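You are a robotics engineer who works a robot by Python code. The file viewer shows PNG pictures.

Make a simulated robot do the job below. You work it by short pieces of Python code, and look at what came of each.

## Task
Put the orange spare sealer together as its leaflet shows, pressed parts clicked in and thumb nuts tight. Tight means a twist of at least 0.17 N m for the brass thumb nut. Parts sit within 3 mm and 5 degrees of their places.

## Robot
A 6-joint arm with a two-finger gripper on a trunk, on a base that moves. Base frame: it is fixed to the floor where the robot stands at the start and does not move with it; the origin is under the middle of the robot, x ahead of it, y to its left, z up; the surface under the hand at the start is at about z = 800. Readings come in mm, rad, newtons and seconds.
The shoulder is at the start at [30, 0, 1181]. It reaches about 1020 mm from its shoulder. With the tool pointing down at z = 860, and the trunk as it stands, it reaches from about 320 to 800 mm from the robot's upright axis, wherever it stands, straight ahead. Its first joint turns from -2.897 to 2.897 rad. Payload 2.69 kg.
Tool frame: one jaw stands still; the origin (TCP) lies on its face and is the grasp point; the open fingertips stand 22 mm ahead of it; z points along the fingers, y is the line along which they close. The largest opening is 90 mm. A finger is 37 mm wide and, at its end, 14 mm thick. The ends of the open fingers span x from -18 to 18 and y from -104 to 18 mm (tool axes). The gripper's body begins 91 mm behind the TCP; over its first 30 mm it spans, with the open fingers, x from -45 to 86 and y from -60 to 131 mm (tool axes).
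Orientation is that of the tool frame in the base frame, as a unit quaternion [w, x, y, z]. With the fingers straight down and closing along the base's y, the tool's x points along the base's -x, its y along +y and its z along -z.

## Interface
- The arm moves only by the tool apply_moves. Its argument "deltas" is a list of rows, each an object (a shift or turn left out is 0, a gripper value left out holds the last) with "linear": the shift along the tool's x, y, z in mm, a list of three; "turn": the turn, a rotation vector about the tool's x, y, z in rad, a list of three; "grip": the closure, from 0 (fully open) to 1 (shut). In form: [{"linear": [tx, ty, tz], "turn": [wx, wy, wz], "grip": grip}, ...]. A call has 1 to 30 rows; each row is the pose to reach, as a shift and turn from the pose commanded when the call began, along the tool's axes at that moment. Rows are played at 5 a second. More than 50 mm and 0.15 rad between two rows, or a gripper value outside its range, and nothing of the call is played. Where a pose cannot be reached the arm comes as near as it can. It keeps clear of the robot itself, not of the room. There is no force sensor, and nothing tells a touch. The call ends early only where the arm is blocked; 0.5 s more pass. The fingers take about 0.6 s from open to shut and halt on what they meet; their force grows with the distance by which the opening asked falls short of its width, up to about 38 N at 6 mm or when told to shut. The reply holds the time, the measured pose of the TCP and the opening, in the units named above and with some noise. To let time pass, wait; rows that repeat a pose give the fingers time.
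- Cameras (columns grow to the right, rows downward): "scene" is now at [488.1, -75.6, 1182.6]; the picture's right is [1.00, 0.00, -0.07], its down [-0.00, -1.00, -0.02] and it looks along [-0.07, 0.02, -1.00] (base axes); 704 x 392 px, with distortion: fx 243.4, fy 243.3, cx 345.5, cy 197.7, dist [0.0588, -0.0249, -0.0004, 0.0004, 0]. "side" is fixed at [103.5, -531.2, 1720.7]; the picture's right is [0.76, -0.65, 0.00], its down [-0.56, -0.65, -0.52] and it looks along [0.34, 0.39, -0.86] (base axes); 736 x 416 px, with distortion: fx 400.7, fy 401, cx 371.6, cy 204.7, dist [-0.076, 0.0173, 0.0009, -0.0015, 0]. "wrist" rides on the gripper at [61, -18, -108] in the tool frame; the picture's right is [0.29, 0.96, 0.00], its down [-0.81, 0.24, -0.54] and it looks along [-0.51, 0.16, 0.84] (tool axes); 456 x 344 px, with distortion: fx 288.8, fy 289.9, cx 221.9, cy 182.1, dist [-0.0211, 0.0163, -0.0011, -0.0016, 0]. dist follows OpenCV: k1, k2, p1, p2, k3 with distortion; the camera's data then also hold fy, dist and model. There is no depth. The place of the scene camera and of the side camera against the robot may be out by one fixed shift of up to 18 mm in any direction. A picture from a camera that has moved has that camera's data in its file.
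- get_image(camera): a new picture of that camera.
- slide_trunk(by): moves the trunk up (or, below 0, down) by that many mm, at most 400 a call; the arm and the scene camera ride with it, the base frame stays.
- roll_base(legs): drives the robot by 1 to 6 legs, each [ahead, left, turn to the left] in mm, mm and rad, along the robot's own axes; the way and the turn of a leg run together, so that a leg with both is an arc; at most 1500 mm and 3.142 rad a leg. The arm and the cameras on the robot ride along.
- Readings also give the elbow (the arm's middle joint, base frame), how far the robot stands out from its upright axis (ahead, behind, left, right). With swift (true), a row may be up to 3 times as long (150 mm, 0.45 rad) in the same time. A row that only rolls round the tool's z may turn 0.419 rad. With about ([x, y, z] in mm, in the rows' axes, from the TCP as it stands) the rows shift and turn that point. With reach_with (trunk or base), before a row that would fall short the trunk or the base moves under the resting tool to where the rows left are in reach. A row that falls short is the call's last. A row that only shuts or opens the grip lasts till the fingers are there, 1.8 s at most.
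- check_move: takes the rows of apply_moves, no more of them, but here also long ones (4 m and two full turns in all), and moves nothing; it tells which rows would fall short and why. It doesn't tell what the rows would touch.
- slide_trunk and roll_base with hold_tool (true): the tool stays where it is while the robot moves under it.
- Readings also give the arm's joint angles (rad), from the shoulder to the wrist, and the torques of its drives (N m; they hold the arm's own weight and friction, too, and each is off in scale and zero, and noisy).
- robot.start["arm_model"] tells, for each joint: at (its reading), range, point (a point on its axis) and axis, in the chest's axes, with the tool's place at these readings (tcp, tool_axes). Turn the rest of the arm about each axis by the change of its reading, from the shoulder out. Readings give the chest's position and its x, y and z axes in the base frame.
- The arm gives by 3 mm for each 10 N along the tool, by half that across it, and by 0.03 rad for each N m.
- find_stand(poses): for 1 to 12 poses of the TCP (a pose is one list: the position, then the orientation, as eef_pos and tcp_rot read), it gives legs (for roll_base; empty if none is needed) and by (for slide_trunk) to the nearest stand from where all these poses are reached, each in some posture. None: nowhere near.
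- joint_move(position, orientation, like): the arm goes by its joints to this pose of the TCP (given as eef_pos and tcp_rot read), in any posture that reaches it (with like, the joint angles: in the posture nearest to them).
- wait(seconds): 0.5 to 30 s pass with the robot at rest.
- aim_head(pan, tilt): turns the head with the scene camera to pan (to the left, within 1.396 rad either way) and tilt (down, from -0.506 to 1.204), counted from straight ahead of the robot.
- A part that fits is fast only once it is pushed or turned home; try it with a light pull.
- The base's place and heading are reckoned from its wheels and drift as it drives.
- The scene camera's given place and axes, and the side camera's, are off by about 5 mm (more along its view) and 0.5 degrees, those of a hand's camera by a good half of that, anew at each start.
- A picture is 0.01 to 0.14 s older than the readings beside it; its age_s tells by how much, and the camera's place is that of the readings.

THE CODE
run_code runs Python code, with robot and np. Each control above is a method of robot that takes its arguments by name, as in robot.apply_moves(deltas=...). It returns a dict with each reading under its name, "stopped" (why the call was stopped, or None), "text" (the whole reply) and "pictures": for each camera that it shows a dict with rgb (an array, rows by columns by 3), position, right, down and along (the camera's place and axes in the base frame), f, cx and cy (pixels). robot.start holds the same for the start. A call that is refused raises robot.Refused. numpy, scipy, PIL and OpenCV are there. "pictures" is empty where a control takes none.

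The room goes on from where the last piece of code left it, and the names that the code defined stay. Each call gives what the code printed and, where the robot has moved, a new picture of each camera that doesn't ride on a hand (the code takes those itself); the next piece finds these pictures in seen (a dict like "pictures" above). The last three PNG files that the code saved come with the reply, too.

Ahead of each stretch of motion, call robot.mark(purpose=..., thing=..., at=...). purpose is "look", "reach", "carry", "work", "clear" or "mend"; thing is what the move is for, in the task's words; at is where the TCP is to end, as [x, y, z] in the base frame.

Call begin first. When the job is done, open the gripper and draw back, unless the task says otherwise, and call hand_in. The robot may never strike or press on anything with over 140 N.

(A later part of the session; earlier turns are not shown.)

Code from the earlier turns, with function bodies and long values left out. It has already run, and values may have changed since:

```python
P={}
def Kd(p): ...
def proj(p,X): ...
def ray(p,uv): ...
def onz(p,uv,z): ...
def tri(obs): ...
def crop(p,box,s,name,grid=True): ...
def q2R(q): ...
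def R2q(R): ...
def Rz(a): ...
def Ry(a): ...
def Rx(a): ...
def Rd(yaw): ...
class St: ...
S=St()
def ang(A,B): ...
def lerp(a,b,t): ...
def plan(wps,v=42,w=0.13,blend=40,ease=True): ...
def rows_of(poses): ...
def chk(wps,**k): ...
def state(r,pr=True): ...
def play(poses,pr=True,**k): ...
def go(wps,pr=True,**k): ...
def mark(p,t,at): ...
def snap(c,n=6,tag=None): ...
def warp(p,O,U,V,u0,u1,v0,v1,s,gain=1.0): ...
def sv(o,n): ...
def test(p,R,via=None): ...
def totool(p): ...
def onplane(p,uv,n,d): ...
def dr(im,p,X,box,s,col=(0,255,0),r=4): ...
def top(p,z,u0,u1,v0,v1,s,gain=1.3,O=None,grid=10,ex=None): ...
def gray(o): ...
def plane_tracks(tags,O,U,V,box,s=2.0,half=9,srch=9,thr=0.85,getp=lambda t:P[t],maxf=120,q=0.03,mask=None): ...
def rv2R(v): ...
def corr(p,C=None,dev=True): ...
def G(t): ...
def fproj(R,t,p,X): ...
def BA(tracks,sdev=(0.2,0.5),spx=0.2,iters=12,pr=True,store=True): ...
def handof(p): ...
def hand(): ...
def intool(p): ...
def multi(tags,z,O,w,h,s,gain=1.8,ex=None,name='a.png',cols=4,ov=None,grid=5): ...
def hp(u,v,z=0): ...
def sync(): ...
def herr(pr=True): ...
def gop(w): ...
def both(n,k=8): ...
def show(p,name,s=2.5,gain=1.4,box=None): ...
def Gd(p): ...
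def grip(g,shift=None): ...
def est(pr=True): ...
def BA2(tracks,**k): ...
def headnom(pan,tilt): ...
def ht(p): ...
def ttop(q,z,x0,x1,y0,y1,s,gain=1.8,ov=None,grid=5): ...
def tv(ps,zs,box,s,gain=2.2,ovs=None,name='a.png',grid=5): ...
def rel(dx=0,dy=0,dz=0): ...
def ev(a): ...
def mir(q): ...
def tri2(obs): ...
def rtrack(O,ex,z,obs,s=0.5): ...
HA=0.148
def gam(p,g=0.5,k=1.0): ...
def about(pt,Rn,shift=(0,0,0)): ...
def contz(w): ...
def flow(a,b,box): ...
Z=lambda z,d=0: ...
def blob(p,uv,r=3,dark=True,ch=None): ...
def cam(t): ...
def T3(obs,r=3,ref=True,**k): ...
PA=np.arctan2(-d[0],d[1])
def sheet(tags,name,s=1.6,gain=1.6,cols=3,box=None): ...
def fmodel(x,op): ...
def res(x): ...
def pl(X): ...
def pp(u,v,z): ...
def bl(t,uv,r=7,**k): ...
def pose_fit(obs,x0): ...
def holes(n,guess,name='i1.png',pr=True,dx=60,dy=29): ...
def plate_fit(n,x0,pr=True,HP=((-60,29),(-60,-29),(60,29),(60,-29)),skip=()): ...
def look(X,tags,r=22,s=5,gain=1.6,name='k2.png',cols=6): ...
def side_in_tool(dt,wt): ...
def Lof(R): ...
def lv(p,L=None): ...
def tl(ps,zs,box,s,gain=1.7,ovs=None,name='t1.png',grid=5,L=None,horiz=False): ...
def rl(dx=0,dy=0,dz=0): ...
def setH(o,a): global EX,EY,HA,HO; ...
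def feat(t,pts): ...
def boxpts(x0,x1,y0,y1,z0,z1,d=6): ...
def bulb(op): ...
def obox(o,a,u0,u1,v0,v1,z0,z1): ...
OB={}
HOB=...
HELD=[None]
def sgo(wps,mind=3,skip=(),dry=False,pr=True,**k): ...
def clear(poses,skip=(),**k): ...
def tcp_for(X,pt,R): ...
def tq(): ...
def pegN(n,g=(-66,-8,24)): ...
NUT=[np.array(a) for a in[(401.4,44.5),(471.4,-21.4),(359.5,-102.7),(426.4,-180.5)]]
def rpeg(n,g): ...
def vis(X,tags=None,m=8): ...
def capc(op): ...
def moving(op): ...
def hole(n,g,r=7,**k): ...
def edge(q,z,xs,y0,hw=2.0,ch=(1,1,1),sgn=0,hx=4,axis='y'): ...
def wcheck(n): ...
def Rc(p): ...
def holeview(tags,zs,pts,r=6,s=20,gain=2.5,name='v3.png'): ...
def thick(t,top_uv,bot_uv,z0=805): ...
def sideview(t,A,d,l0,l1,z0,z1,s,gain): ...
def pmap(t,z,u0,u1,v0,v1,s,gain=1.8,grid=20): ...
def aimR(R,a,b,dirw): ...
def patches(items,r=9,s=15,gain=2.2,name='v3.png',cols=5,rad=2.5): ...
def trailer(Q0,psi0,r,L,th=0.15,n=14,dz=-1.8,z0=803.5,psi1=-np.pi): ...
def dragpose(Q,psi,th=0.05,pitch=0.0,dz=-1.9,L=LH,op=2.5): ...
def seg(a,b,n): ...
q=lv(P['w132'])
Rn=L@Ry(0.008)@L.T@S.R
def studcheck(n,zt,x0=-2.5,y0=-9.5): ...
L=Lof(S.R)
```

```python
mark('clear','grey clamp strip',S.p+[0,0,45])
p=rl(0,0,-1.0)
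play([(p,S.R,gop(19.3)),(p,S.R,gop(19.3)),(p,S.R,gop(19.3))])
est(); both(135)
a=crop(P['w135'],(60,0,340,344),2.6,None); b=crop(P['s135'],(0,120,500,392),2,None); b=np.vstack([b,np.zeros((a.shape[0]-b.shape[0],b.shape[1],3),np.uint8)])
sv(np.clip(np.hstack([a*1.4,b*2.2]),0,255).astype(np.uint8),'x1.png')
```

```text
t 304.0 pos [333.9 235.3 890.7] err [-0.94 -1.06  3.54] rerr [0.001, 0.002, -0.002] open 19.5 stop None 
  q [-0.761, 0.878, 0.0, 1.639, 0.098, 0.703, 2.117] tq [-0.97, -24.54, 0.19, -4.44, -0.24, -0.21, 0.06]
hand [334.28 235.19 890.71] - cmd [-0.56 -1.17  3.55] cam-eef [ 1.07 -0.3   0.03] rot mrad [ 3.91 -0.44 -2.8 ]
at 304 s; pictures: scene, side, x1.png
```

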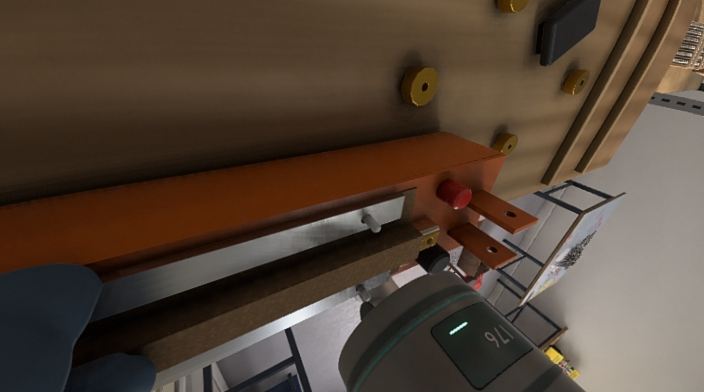

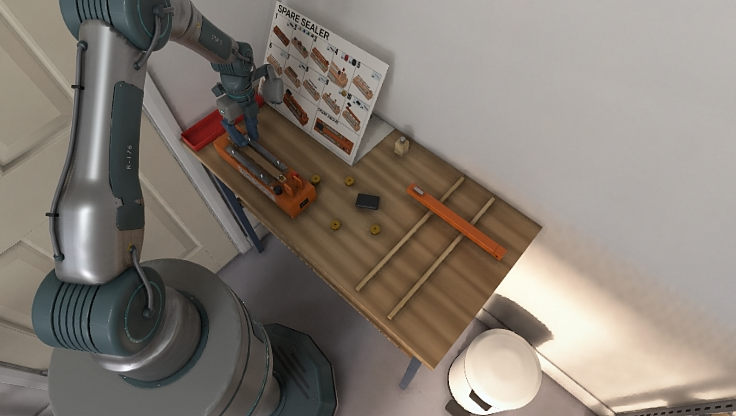

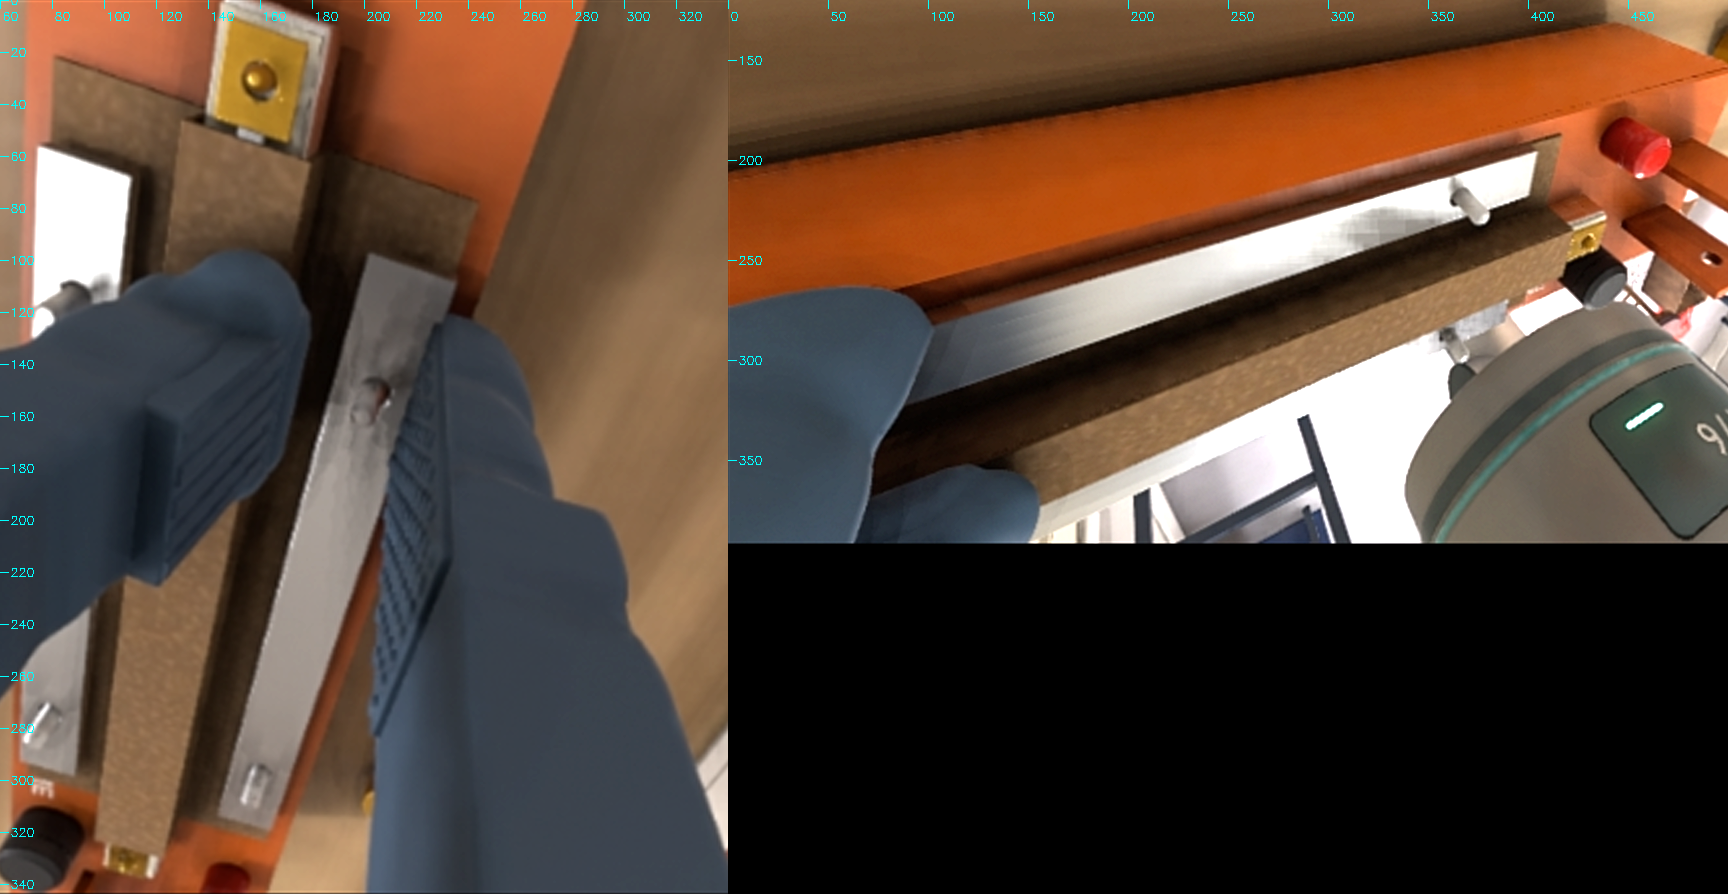

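```python
HELD[0]=None
HOB['stripF']=(21,37,-85,85,864,868.5)
go([(rl(0,1.5,-6),S.R,None,6),(rl(-8,6,-48),Rd(-np.pi/2+HA)@Rx(0.0),gop(30),20)],blend=2)
est(); both(136)
tl(['w136','s136'],[S.p[2]+0.5-868],(-160,60,-90,40),3.3,name='x3.png',horiz=True,gain=1.3,grid=10)
# leaflet: rectify on its plane
LO=np.array([506,20,801.]); LU=ev(PA+np.pi/2); LV=0.5*ev(PA)+np.array([0,0,0.866])
Xl=LO+LU*200+LV*110
print(vis(Xl,m=60)[:14])
```

```text
t 306.2 pos [341.9 227.6 935.1] err [ 0.01 -1.67 -0.06] rerr [0.001, 0.002, -0.003] open 29.8 stop None 
  q [-0.77, 0.763, 0.0, 1.719, 0.002, 0.658, 2.208] tq [-1.02, -27.52, -0.17, -6.85, 0.1, -0.01, -0.04]
hand [341.69 228.16 934.87] - cmd [-0.2  -1.11 -0.28] cam-eef [-0.59  1.6  -0.65] rot mrad [ 1.76  1.79 -3.39]
[(67, 's8'), (67, 's9'), (234, 's4'), (236, 's14'), (236, 's15'), (236, 's16'), (237, 's11'), (237, 's12'), (237, 's13'), (250, 's3'), (303, 'w3'), (306, 's5'), (396, 'w5'), (1196, 'd0')]
at 306 s; pictures: scene, side, x3.png
```

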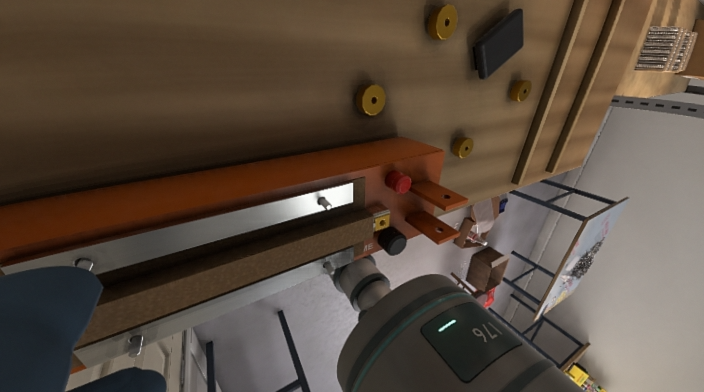

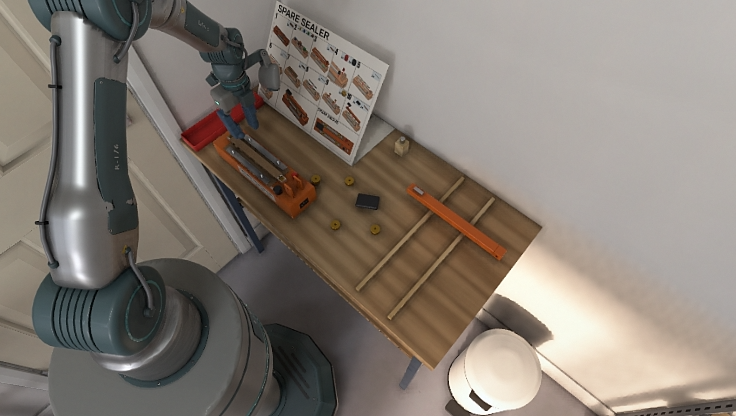

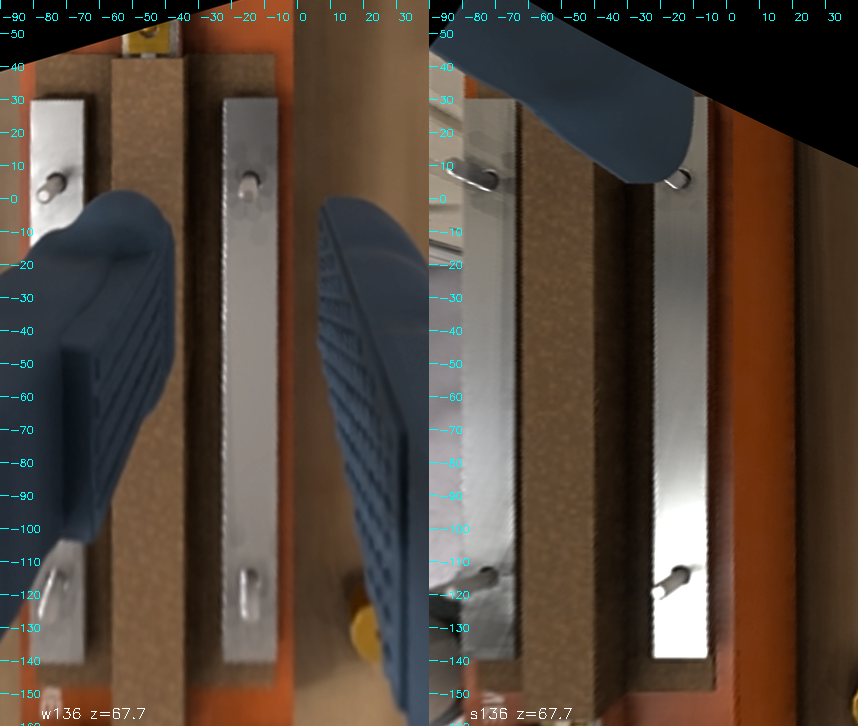

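```python
def leafview(t,a0,a1,b0,b1,s,gain=1.2): return warp(cam(t),LO,-LU,LV,-a1,-a0,b0,b1,s,gain)
sv(np.vstack([leafview(t,-10,430,-10,330,2.6) for t in ('s5',)]+[leafview('s3',-10,430,-10,330,2.6)]),'x1.png')
sv(leafview('s4',-10,430,-10,330,3.2),'x2.png')
```

```text
at 306 s; pictures: x1.png, x2.png
```

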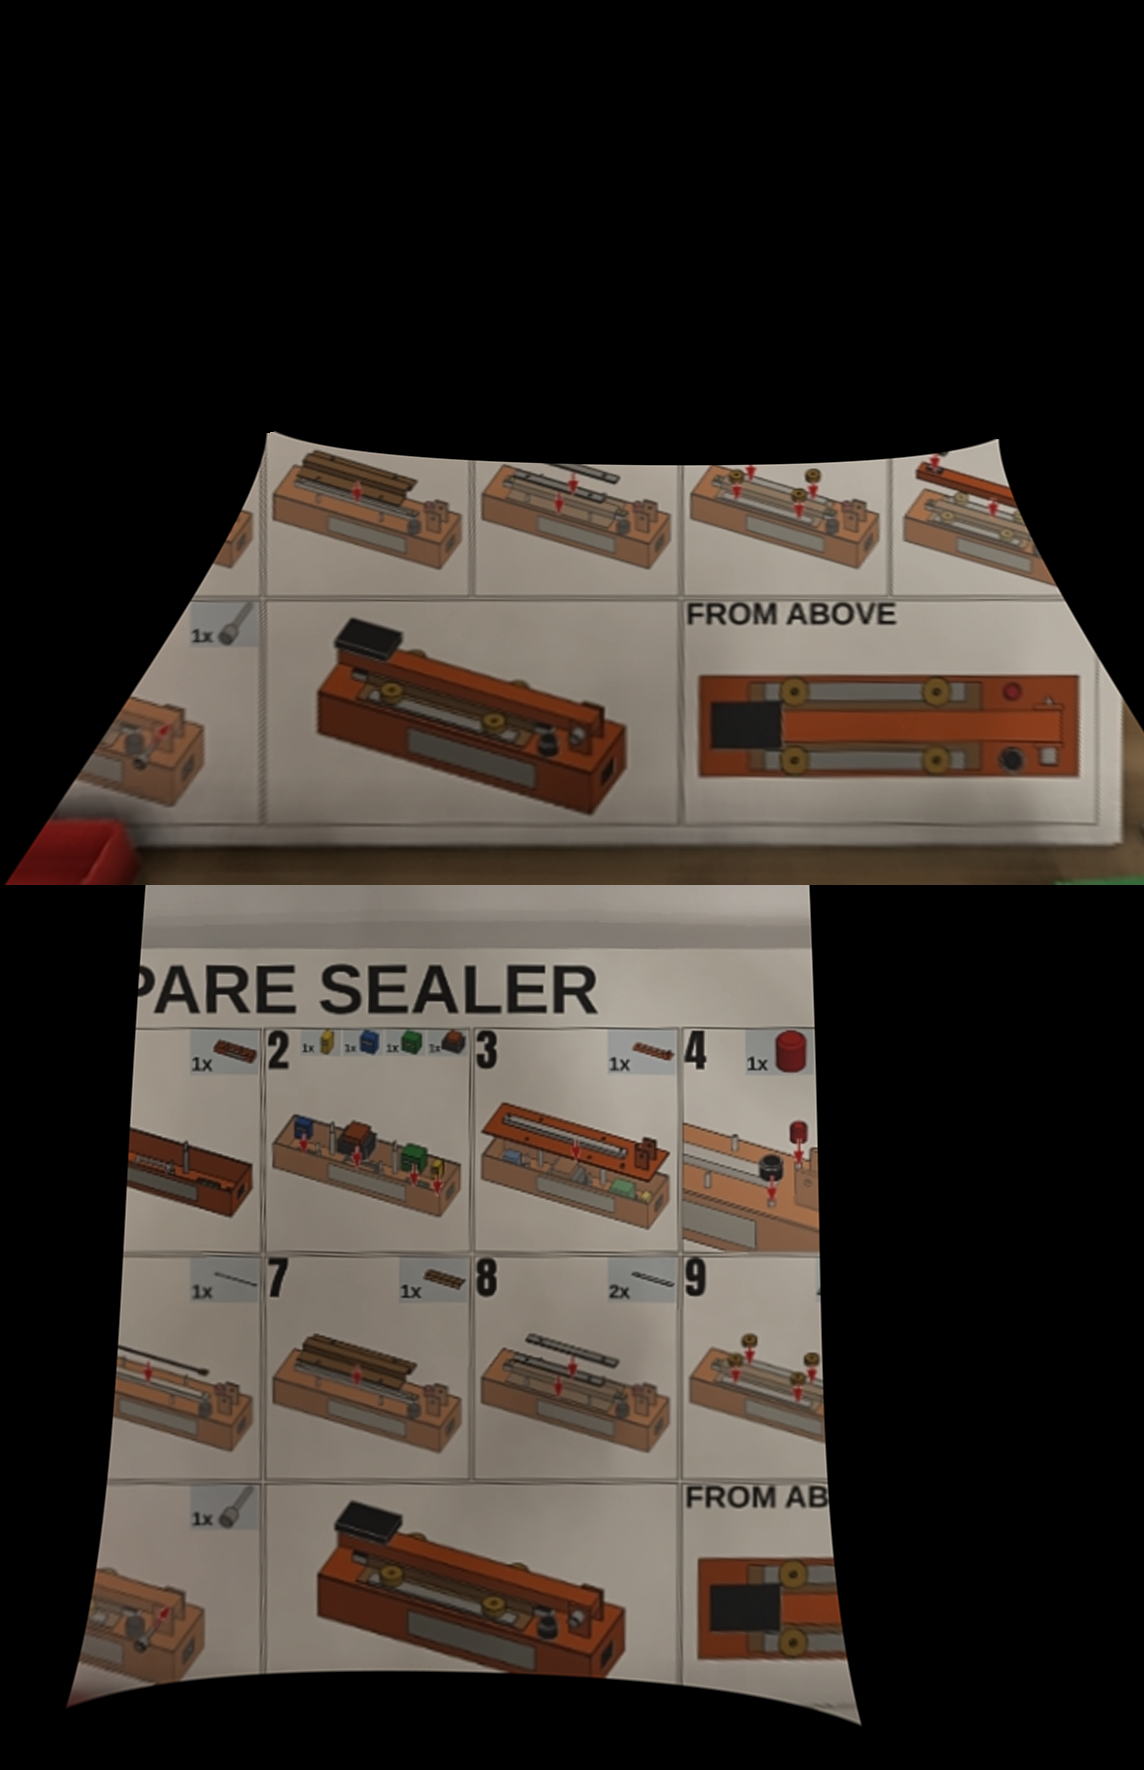

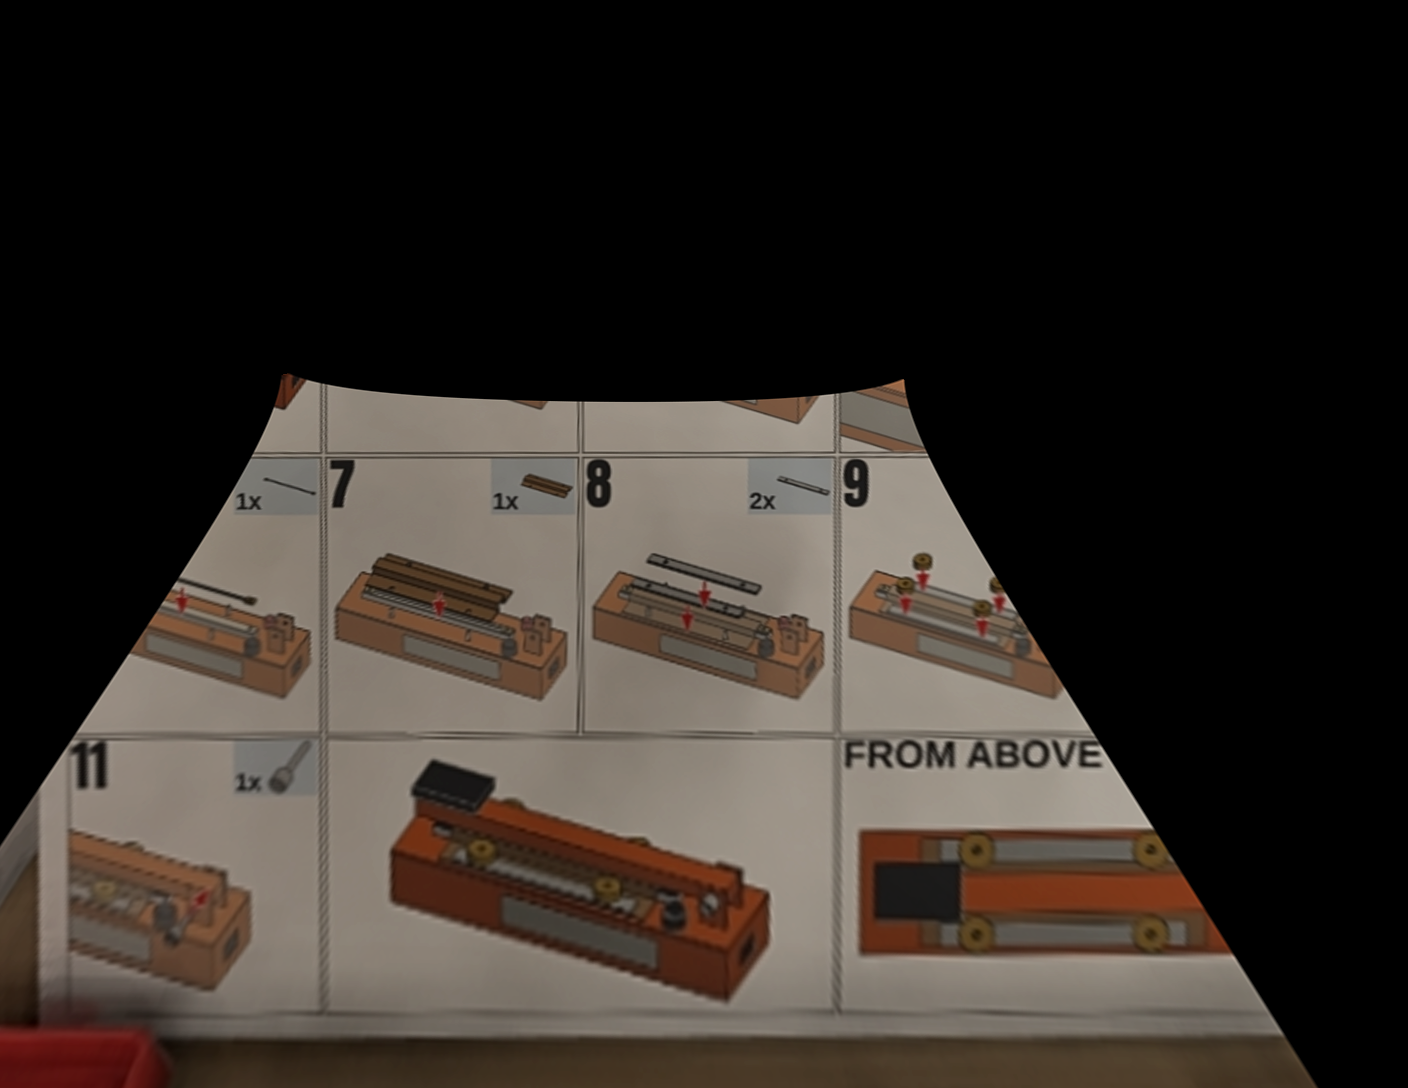

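```python
N3=np.array([426.4,-180.5])
for z in (811.5,813,814.5): 
    pass
rows=[multi(['s81','s90','s127','s128','s131'],z,N3,20,20,7,1.5,ex=ev(PA),name=None,cols=5,ov=[('c',0,0,13)]) for z in (801,812,814)]
sv(np.vstack(rows),'x1.png')
rows=[multi(ts,813,np.array(n),20,20,7,1.6,ex=ev(PA),name=None,cols=5,ov=[('c',0,0,13)]) for n,ts in zip(NUT[:3],[['s136','s135','s132','w136','s114'],['s136','s135','s132','w125','s114'],['s136','s135','s132','s113','s112']])]
sv(np.vstack(rows),'x2.png')
```

```text
at 306 s; pictures: x1.png, x2.png
```

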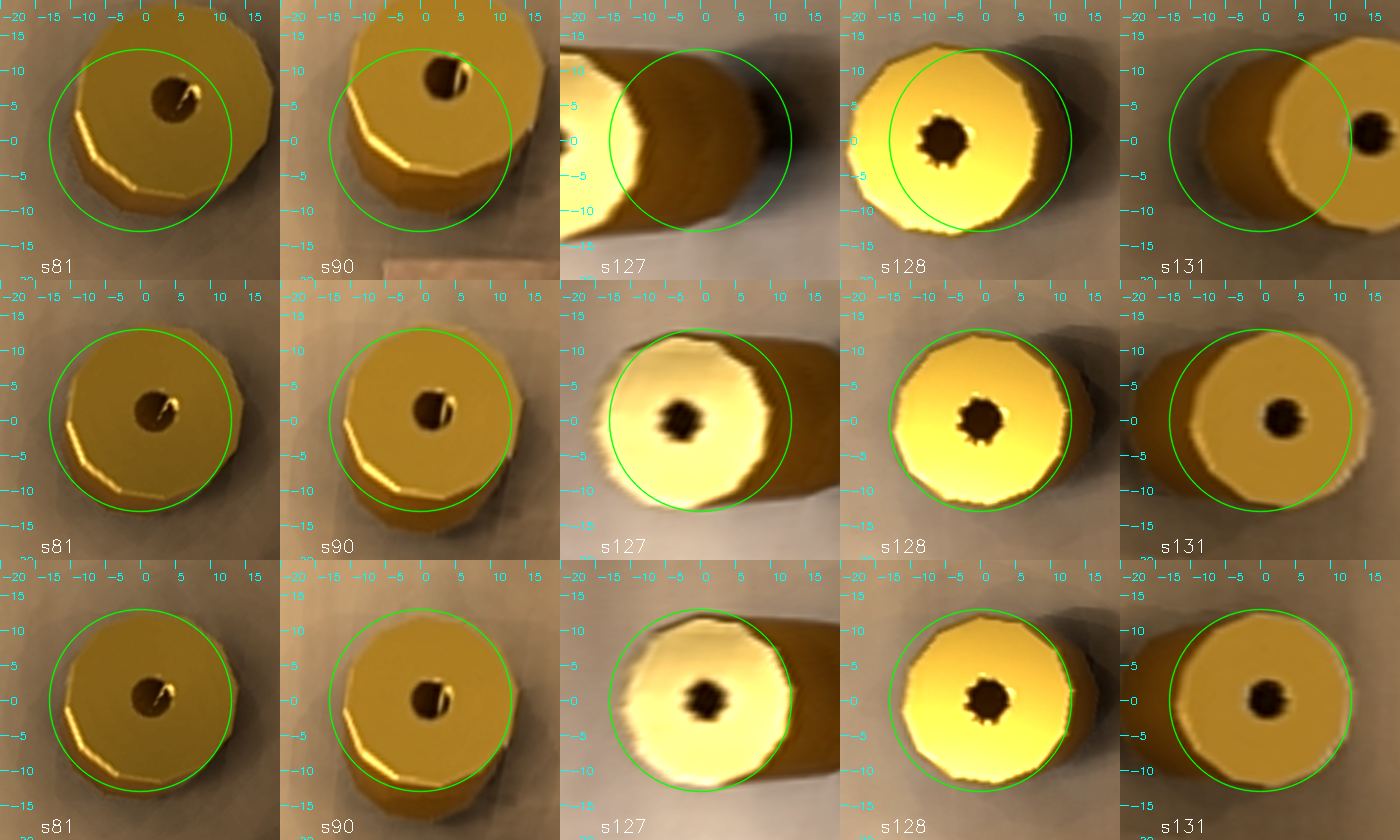

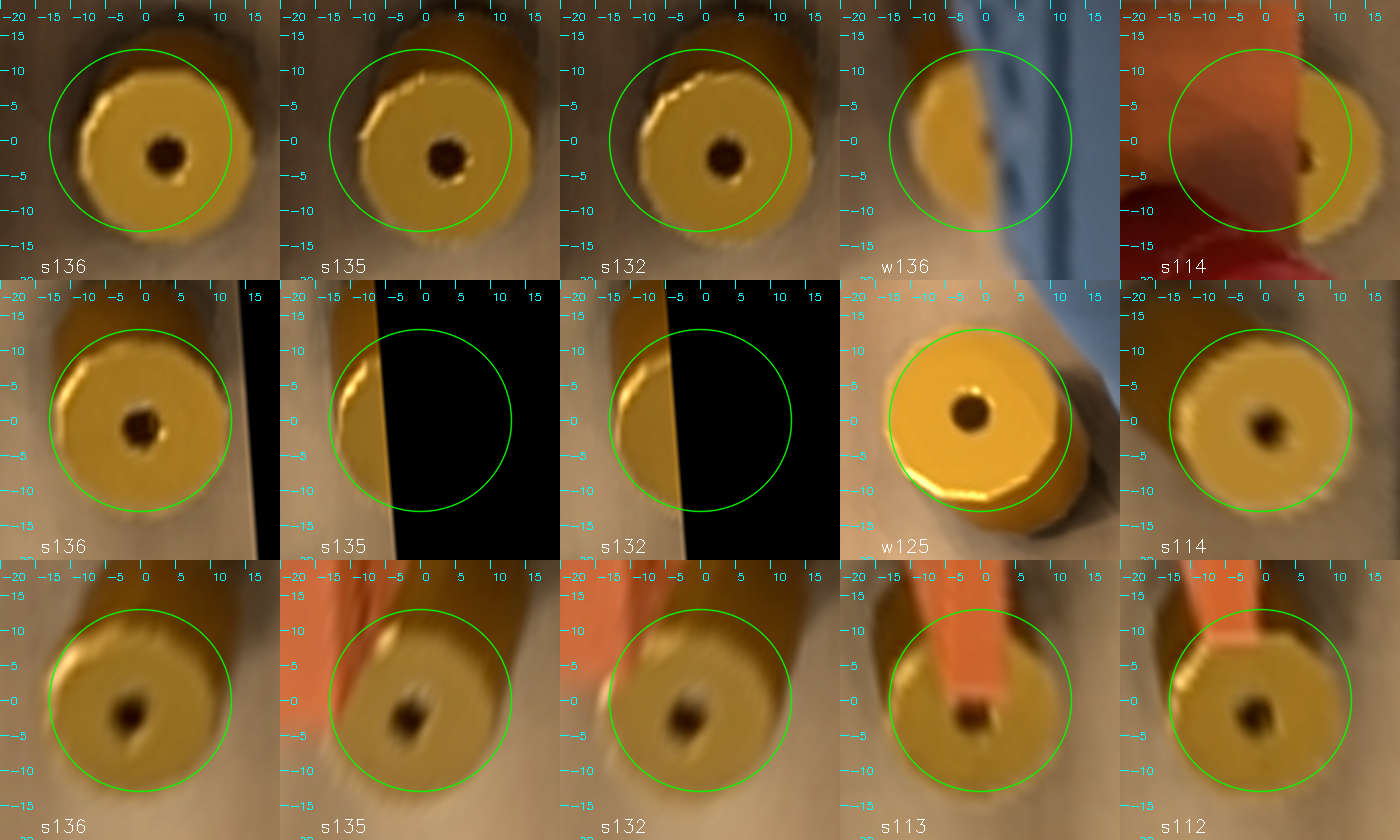

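```python
NUT=[np.array([404.0,43.8]),np.array([470.8,-21.6]),np.array([358.5,-104.0]),np.array([427.6,-180.3])]
for i,n in enumerate(NUT): OB['nut%d'%i]=obox(n,0,-12.5,12.5,-12.5,12.5,801,813)
TH=0.15
def nutpose(X,yaw,ex,zt=11.8,th=TH):
    """nut top centre X; held at level (ex,ye,zt)"""
    R=Rd(yaw)@Rx(-th); pt=R.T@Lof(R)@np.array([ex,zt*np.tan(th)-12.0,zt]); return tcp_for(X,pt,R),R,pt
p,Rn,pt=nutpose([*NUT[0],812.5+16],HA,5)
p=p+Lof(Rn)@np.array([0,3,0])
mark('reach','brass thumb nut',p)
ok=sgo([(np.array([392,120,930.]),Rd(-0.65)@Rx(-0.08),gop(32)),(p+[3,4,45],Rn,gop(32)),(p,Rn,gop(32),22)],mind=3,w=0.14)
if ok:
    est(); both(137)
    tl(['w137','s137'],[27.8],(-40,50,-55,35),6,name='x3.png',horiz=True,gain=1.6,ovs=[[('c',5,-13.2,12.2)]])
```

```text
clearance: ['fixed/nut0 6.2 @14/14', 'moving/nut0 7.7 @14/14', 'moving/table 15.5 @14/14', 'fixed/table 17.0 @14/14', 'moving/lamp 17.8 @9/14', 'moving/housing 21.3 @11/14']
14 rows; every row is in reach
t 309.5 pos [407.1  57.1 840.5] err [-0.88 -2.97  0.2 ] rerr [0.005, -0.004, -0.002] open 31.7 stop None 
  q [-0.379, 0.878, 0.0, 1.878, 0.421, 0.372, -0.143] tq [-0.53, -26.55, 0.4, -5.25, 0.01, 0.04, 0.1]
hand [407.06  56.92 840.48] - cmd [-0.93 -3.15  0.18] cam-eef [-0.12 -0.51 -0.06] rot mrad [ 4.09 -0.23 -2.14]
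at 310 s; pictures: scene, side, x3.png
```

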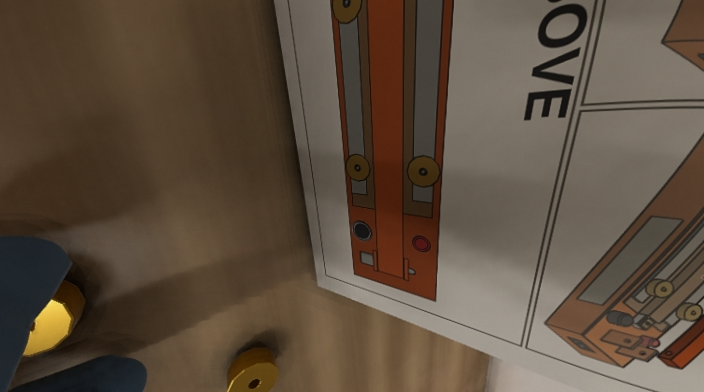

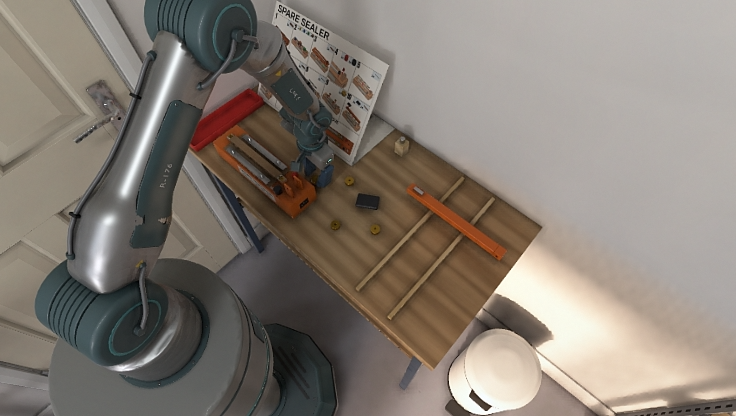

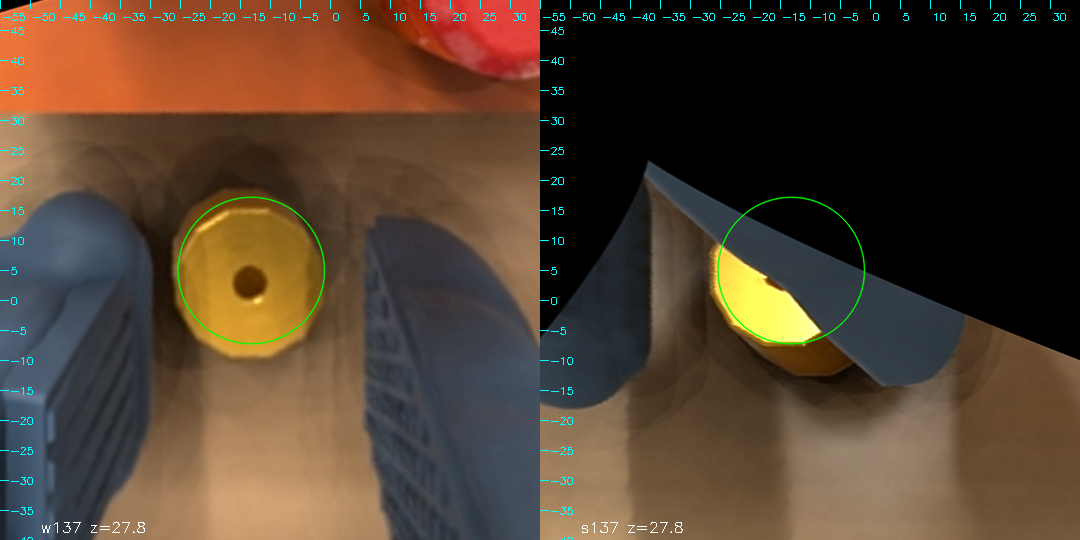

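```python
p=rl(-1.2,-2.6,14.2)
go([(rl(-1.2,-1,8),S.R,gop(30)),(p,S.R,gop(28))],v=10)
play([(S.p,S.R,gop(23.5)),(S.p,S.R,gop(19)),(S.p,S.R,gop(17))])
est(); both(138)
tl(['w138','s138'],[11.8],(-40,50,-55,35),6,name='x3.png',horiz=True,gain=1.6,ovs=[[('c',5,-10.2,12.2)]])
```

```text
t 310.5 pos [409.1  55.7 825.9] err [-0.42 -1.95 -0.2 ] rerr [0.002, 0.002, -0.004] open 28.3 stop None 
  q [-0.375, 0.911, 0.0, 1.862, 0.433, 0.36, -0.159] tq [-1.04, -27.4, 0.12, -4.68, 0.06, 0.06, 0.01]
t 311.7 pos [409.1  56.6 825.5] err [-0.42 -1.05 -0.6 ] rerr [0.002, 0.006, -0.003] open 22.0 stop None 
  q [-0.377, 0.913, 0.0, 1.857, 0.421, 0.365, -0.145] tq [-1.03, -26.61, 0.05, -4.46, 0.11, 0.14, 0.07]
hand [409.01  56.33 825.79] - cmd [-0.51 -1.32 -0.31] cam-eef [-0.26 -0.78  0.82] rot mrad [-1.69  4.64 -1.52]
at 312 s; pictures: scene, side, x3.png
```

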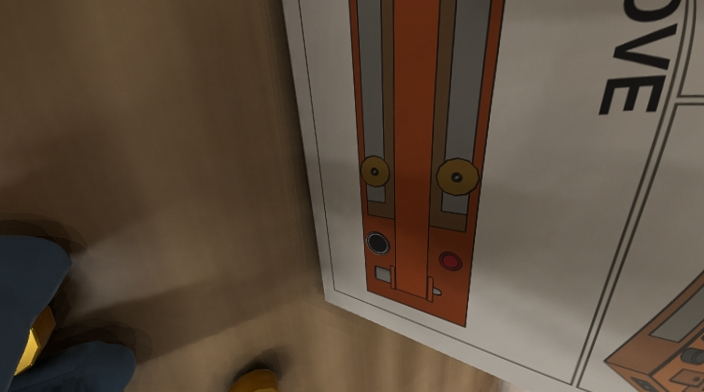

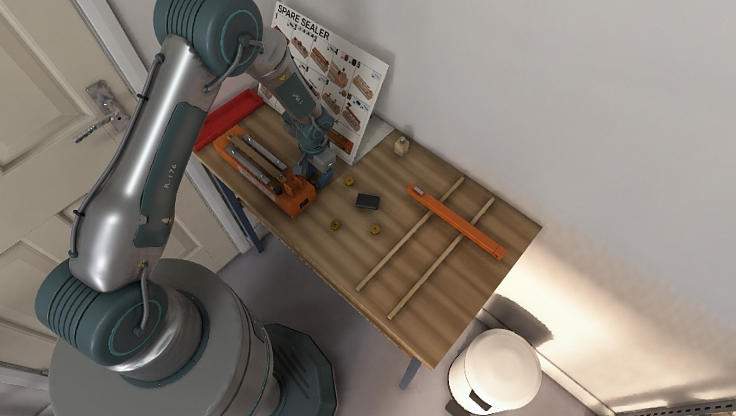

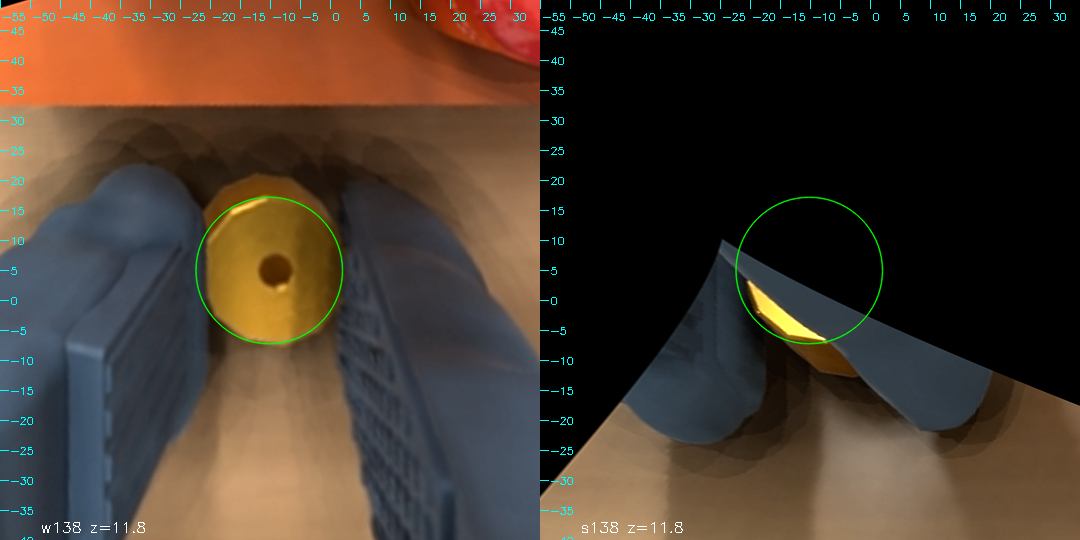

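```python
OB.pop('nut0',None)
M=S.R.T@Lof(S.R)
NB=M@np.array([5.0,-9.5,23.3])
HELD[0]=np.vstack([[[5+12*np.cos(a),-9.5+12*np.sin(a),z] for a in np.linspace(0,6.28,13) for z in(11.8,23.3)],[[5,-9.5,23.3]]])@M.T
tgt=tcp_for(hp(29,60,879.5+6),NB,S.R)
mark('carry','brass thumb nut',tgt)
ok=sgo([(S.p+[-2,20,70],S.R,None),(tgt+[22,-50,22],S.R,None),(tgt,S.R,None,20)],mind=3,skip=('table',))
if ok:
    est(); both(139)
    tl(['w139','s139'],[29.3,40.6],(-50,75,-140,50),2.1,name='x3.png',horiz=True,gain=1.4,grid=10)
    show('w139') if False else None
    sv(np.clip(crop(P['w139'],(0,0,456,344),2.5,None)*1.4,0,255).astype(np.uint8),'x1.png')
```

```text
clearance: ['held/stud+29+60 4.5 @9/9', 'held/hat 8.8 @9/9', 'fixed/hat 9.3 @9/9', 'fixed/stud+29+60 9.6 @8/9', 'moving/stud+29+60 12.5 @9/9', 'held/rail 12.7 @9/9']
9 rows; every row is in reach
t 313.9 pos [330.6 241.8 909.7] err [-0.34 -1.94  0.9 ] rerr [0.002, 0.005, -0.006] open 22.0 stop None 
  q [-0.749, 0.785, 0.0, 1.782, 0.26, 0.503, 0.396] tq [-0.7, -26.88, -0.21, -6.61, 0.22, -0.16, 0.03]
hand [330.8  241.91 909.89] - cmd [-0.15 -1.83  1.09] cam-eef [0.57 0.32 0.53] rot mrad [-1.45  4.49 -4.04]
at 314 s; pictures: scene, side, x3.png, x1.png
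```

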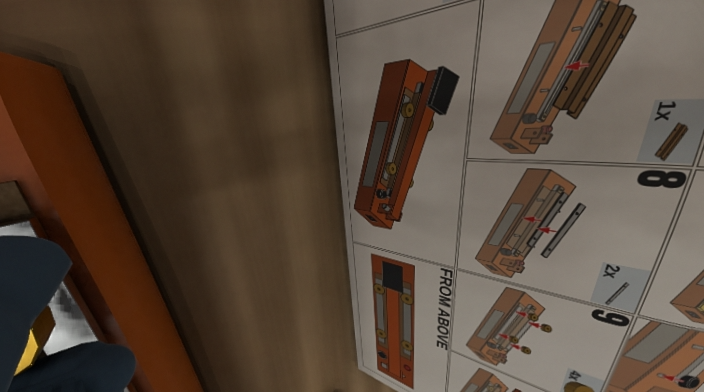

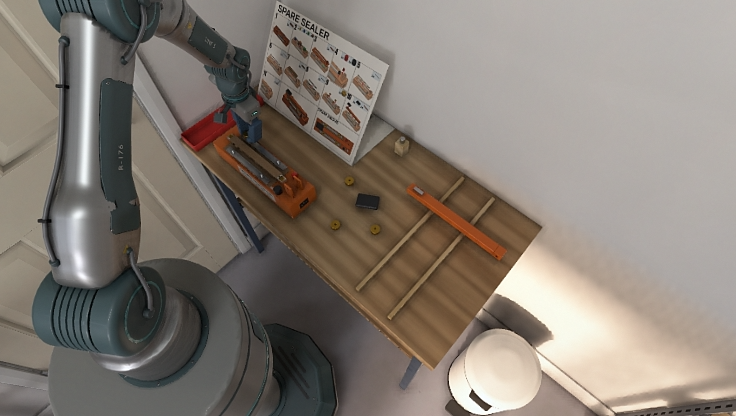

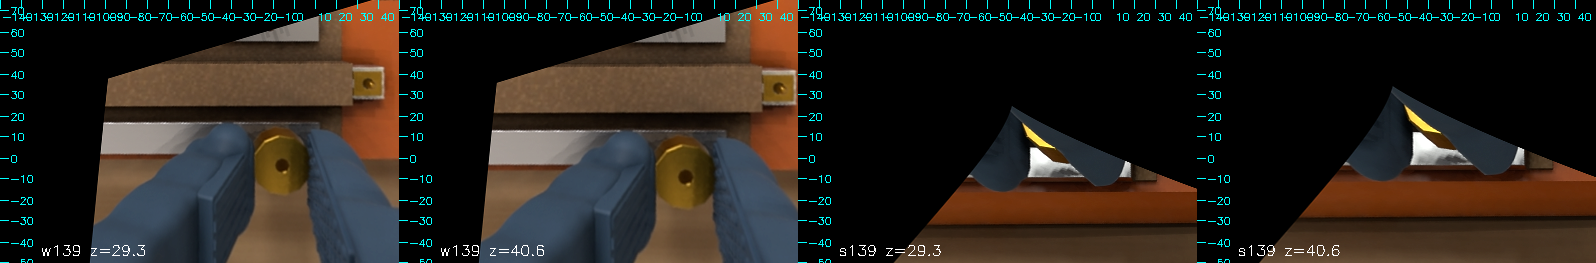

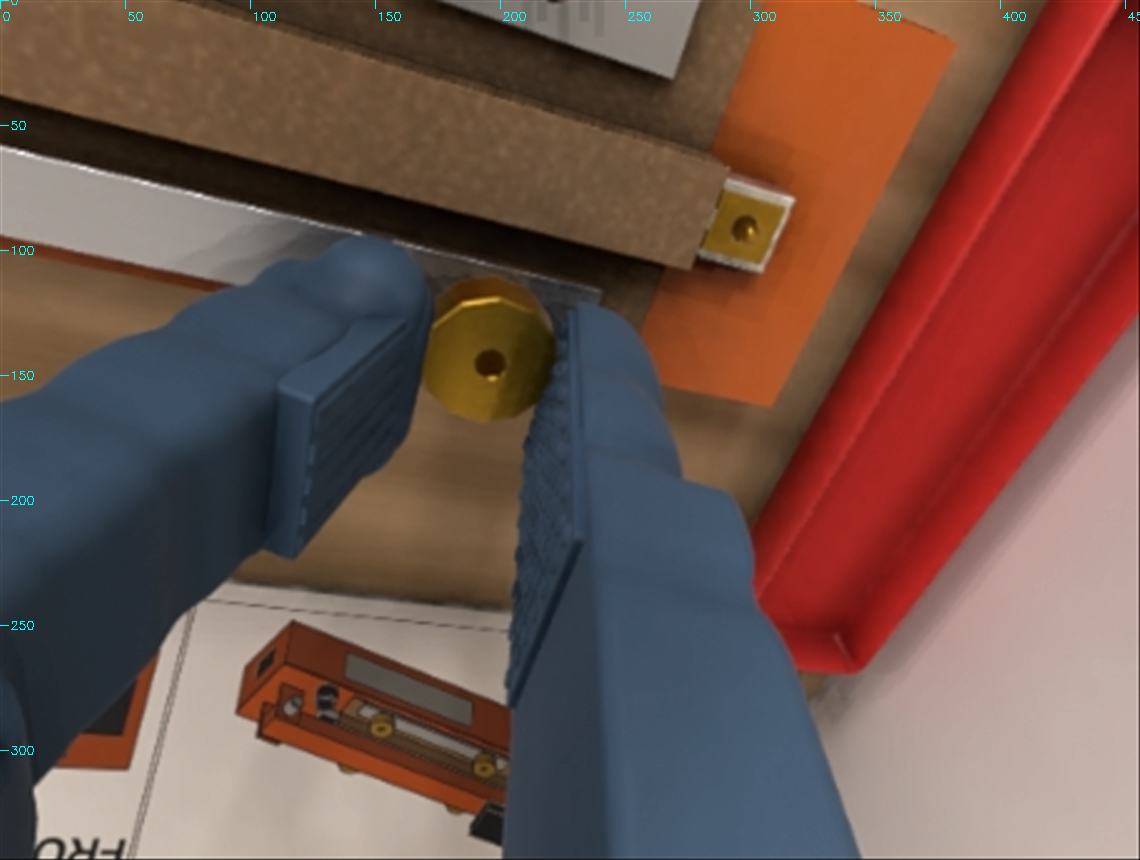

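```python
w=lv(P['w139']); s=lv(P['s139'])
for z in (40.5,42.5):
    print(z,'strip inner',edge(w,z,[-85,-70,-55],12.5,hw=3,axis='x'),'outer',edge(w,z,[-90,-75,-60],-3.5,hw=3,axis='x'),'head outer',edge(s,z,[-25,-15,0],-3.5,hw=3,axis='x'),
      'end',edge(w,z,[11.5],15,hw=3,hx=1),'N end',edge(w,z,[58,62],15,hw=3,hx=2),'N inner',edge(w,z,[-10,0,8],55,hw=3,axis='x'))
for z in (30,32):
    print(z,'hat',edge(w,z,[-70,-40,-10,15],23.5,hw=3,axis='x'),edge(w,z,[-50,-30,-10,15],44,hw=3,axis='x'),'hat end',edge(w,z,[27,41],28.5,hw=3,hx=2))
print('cover end',edge(w,45,[5,15,50,60],28.5,hw=3,hx=2))
patches([('w139',5,-9.5,11.8),('w139',34,37.5,29.5),('w139',63,-9.5,41.5)],r=14,s=12,gain=1.5,name='x4.png')
# the same offsets from the picture where the studs were visible
w=lv(P['w136']); print('w136 ends',edge(w,67.7,[-14,-10],30,hw=3,hx=2,axis='x'),edge(w,67.7,[-76,-70],30,hw=3,hx=2,axis='x'),edge(w,70.9,[-14,-25,-65,-75],43,hw=3,hx=2,axis='x'),
   'edges',edge(w,67.7,[20,-20,-40],-23,hw=3),edge(w,67.7,[20,-20,-40],-6.5,hw=3),edge(w,57,[20,30],-35,hw=3),edge(w,57,[20,30],-54,hw=3))
patches([('w136',5,-14.6,56.4),('w136',5,-72.6,56.4),('w136',52,-43.6,55.5)],r=8,s=20,gain=1.5,name='x2.png')
```

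```text
40.5 strip inner [13.21 13.19 13.25] outer [-3.13 -3.14 -3.11] head outer [-3.51 -3.3  -3.78] end [15.72] N end [15.16 15.18] N inner [55.12 55.1  55.11]
42.5 strip inner [12.54 12.54 12.58] outer [-4.02 -4.04 -4.  ] head outer [-2.53 -2.23 -5.95] end [16.25] N end [15.8  15.82] N inner [55.03 55.01 55.02]
30 hat [24.45 24.55 24.62 24.71] [44.71 44.75 44.85 46.13] hat end [28.03 28.37]
32 hat [23.9  24.   24.07 24.15] [44.46 44.5  44.6  45.9 ] hat end [28.88 29.2 ]
cover end [29.24 29.13 28.34 28.59]
w136 ends [30.47 30.41] [29.77 29.8 ] [43.27 43.3  45.67 42.98] edges [-22.57 -22.71 -22.74] [-6.01 -6.04 -6.12] [-33.38 -33.44] [-53.76 -53.86]
at 314 s; pictures: x4.png, x2.png
```

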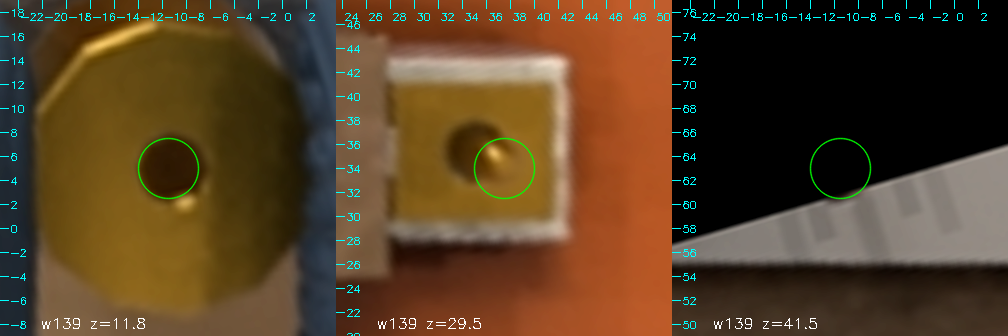

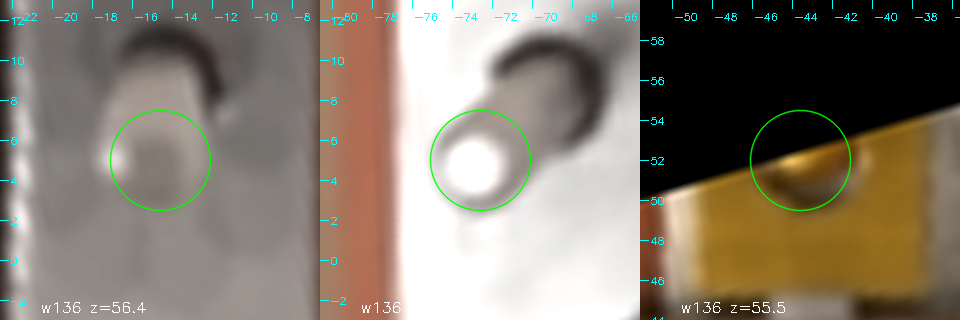

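```python
def tqs(n=1):
    return np.array(S.last['joint torques'])
def nutmeas(n,zs,xs=5.3,ys=-9.7,sg=1,pr=True):
    """strip top depth from wrist/head, stud place from strip edges and end (tool x across the housing)"""
    w=lv(P['w%s'%n]); s=lv(P['s%s'%n])
    i=np.median(edge(w,zs,[-80,-70,-60],xs+sg*7.9,hw=3,axis='x')); o=np.median(edge(w,zs,[-85,-75,-65],xs-sg*8.6,hw=3,axis='x'))
    return i,o
go([(rl(0.35,-0.2,5),S.R,None),(rl(0.35,-0.2,10),S.R,None)],v=4)
est(); both(140)
w=lv(P['w140']); s=lv(P['s140'])
for z in (31,34):
    print(z,'strip inner',edge(w,z,[-80,-70,-55],12.5,hw=3,axis='x'),'outer',edge(w,z,[-85,-75,-60],-3.5,hw=3,axis='x'),'head outer',edge(s,z,[-20,-15,-10],-3.5,hw=3,axis='x'),
      'N end',edge(w,z,[58,62],15,hw=3,hx=2),'N inner',edge(w,z,[-10,0,8],55,hw=3,axis='x'))
tl(['w140','s140'],[11.8,31],(-30,65,-50,45),3.6,name='x3.png',horiz=True,gain=1.5,grid=10)
```

```text
t 314.9 pos [330.5 241.4 899.7] err [-0.12 -2.09  0.9 ] rerr [0.002, 0.005, -0.006] open 22.0 stop None 
  q [-0.747, 0.803, 0.0, 1.78, 0.269, 0.487, 0.386] tq [-1.26, -27.74, 0.61, -7.01, 0.15, -0.06, -0.01]
hand [330.92 241.6  899.66] - cmd [ 0.29 -1.89  0.86] cam-eef [ 1.19  0.58 -0.12] rot mrad [-0.2   4.62 -5.  ]
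31 strip inner [13.29 13.32 13.34] outer [-3.06 -3.04 -2.92] head outer [-5.77 -5.76 -5.81] N end [15.47 15.47] N inner [55.28 55.27 55.28]
34 strip inner [12.22 12.25 12.28] outer [-4.49 -4.48 -4.31] head outer [-4.14 -4.16 -4.19] N end [16.51 16.51] N inner [55.15 55.13 55.15]
at 315 s; pictures: scene, side, x3.png
```

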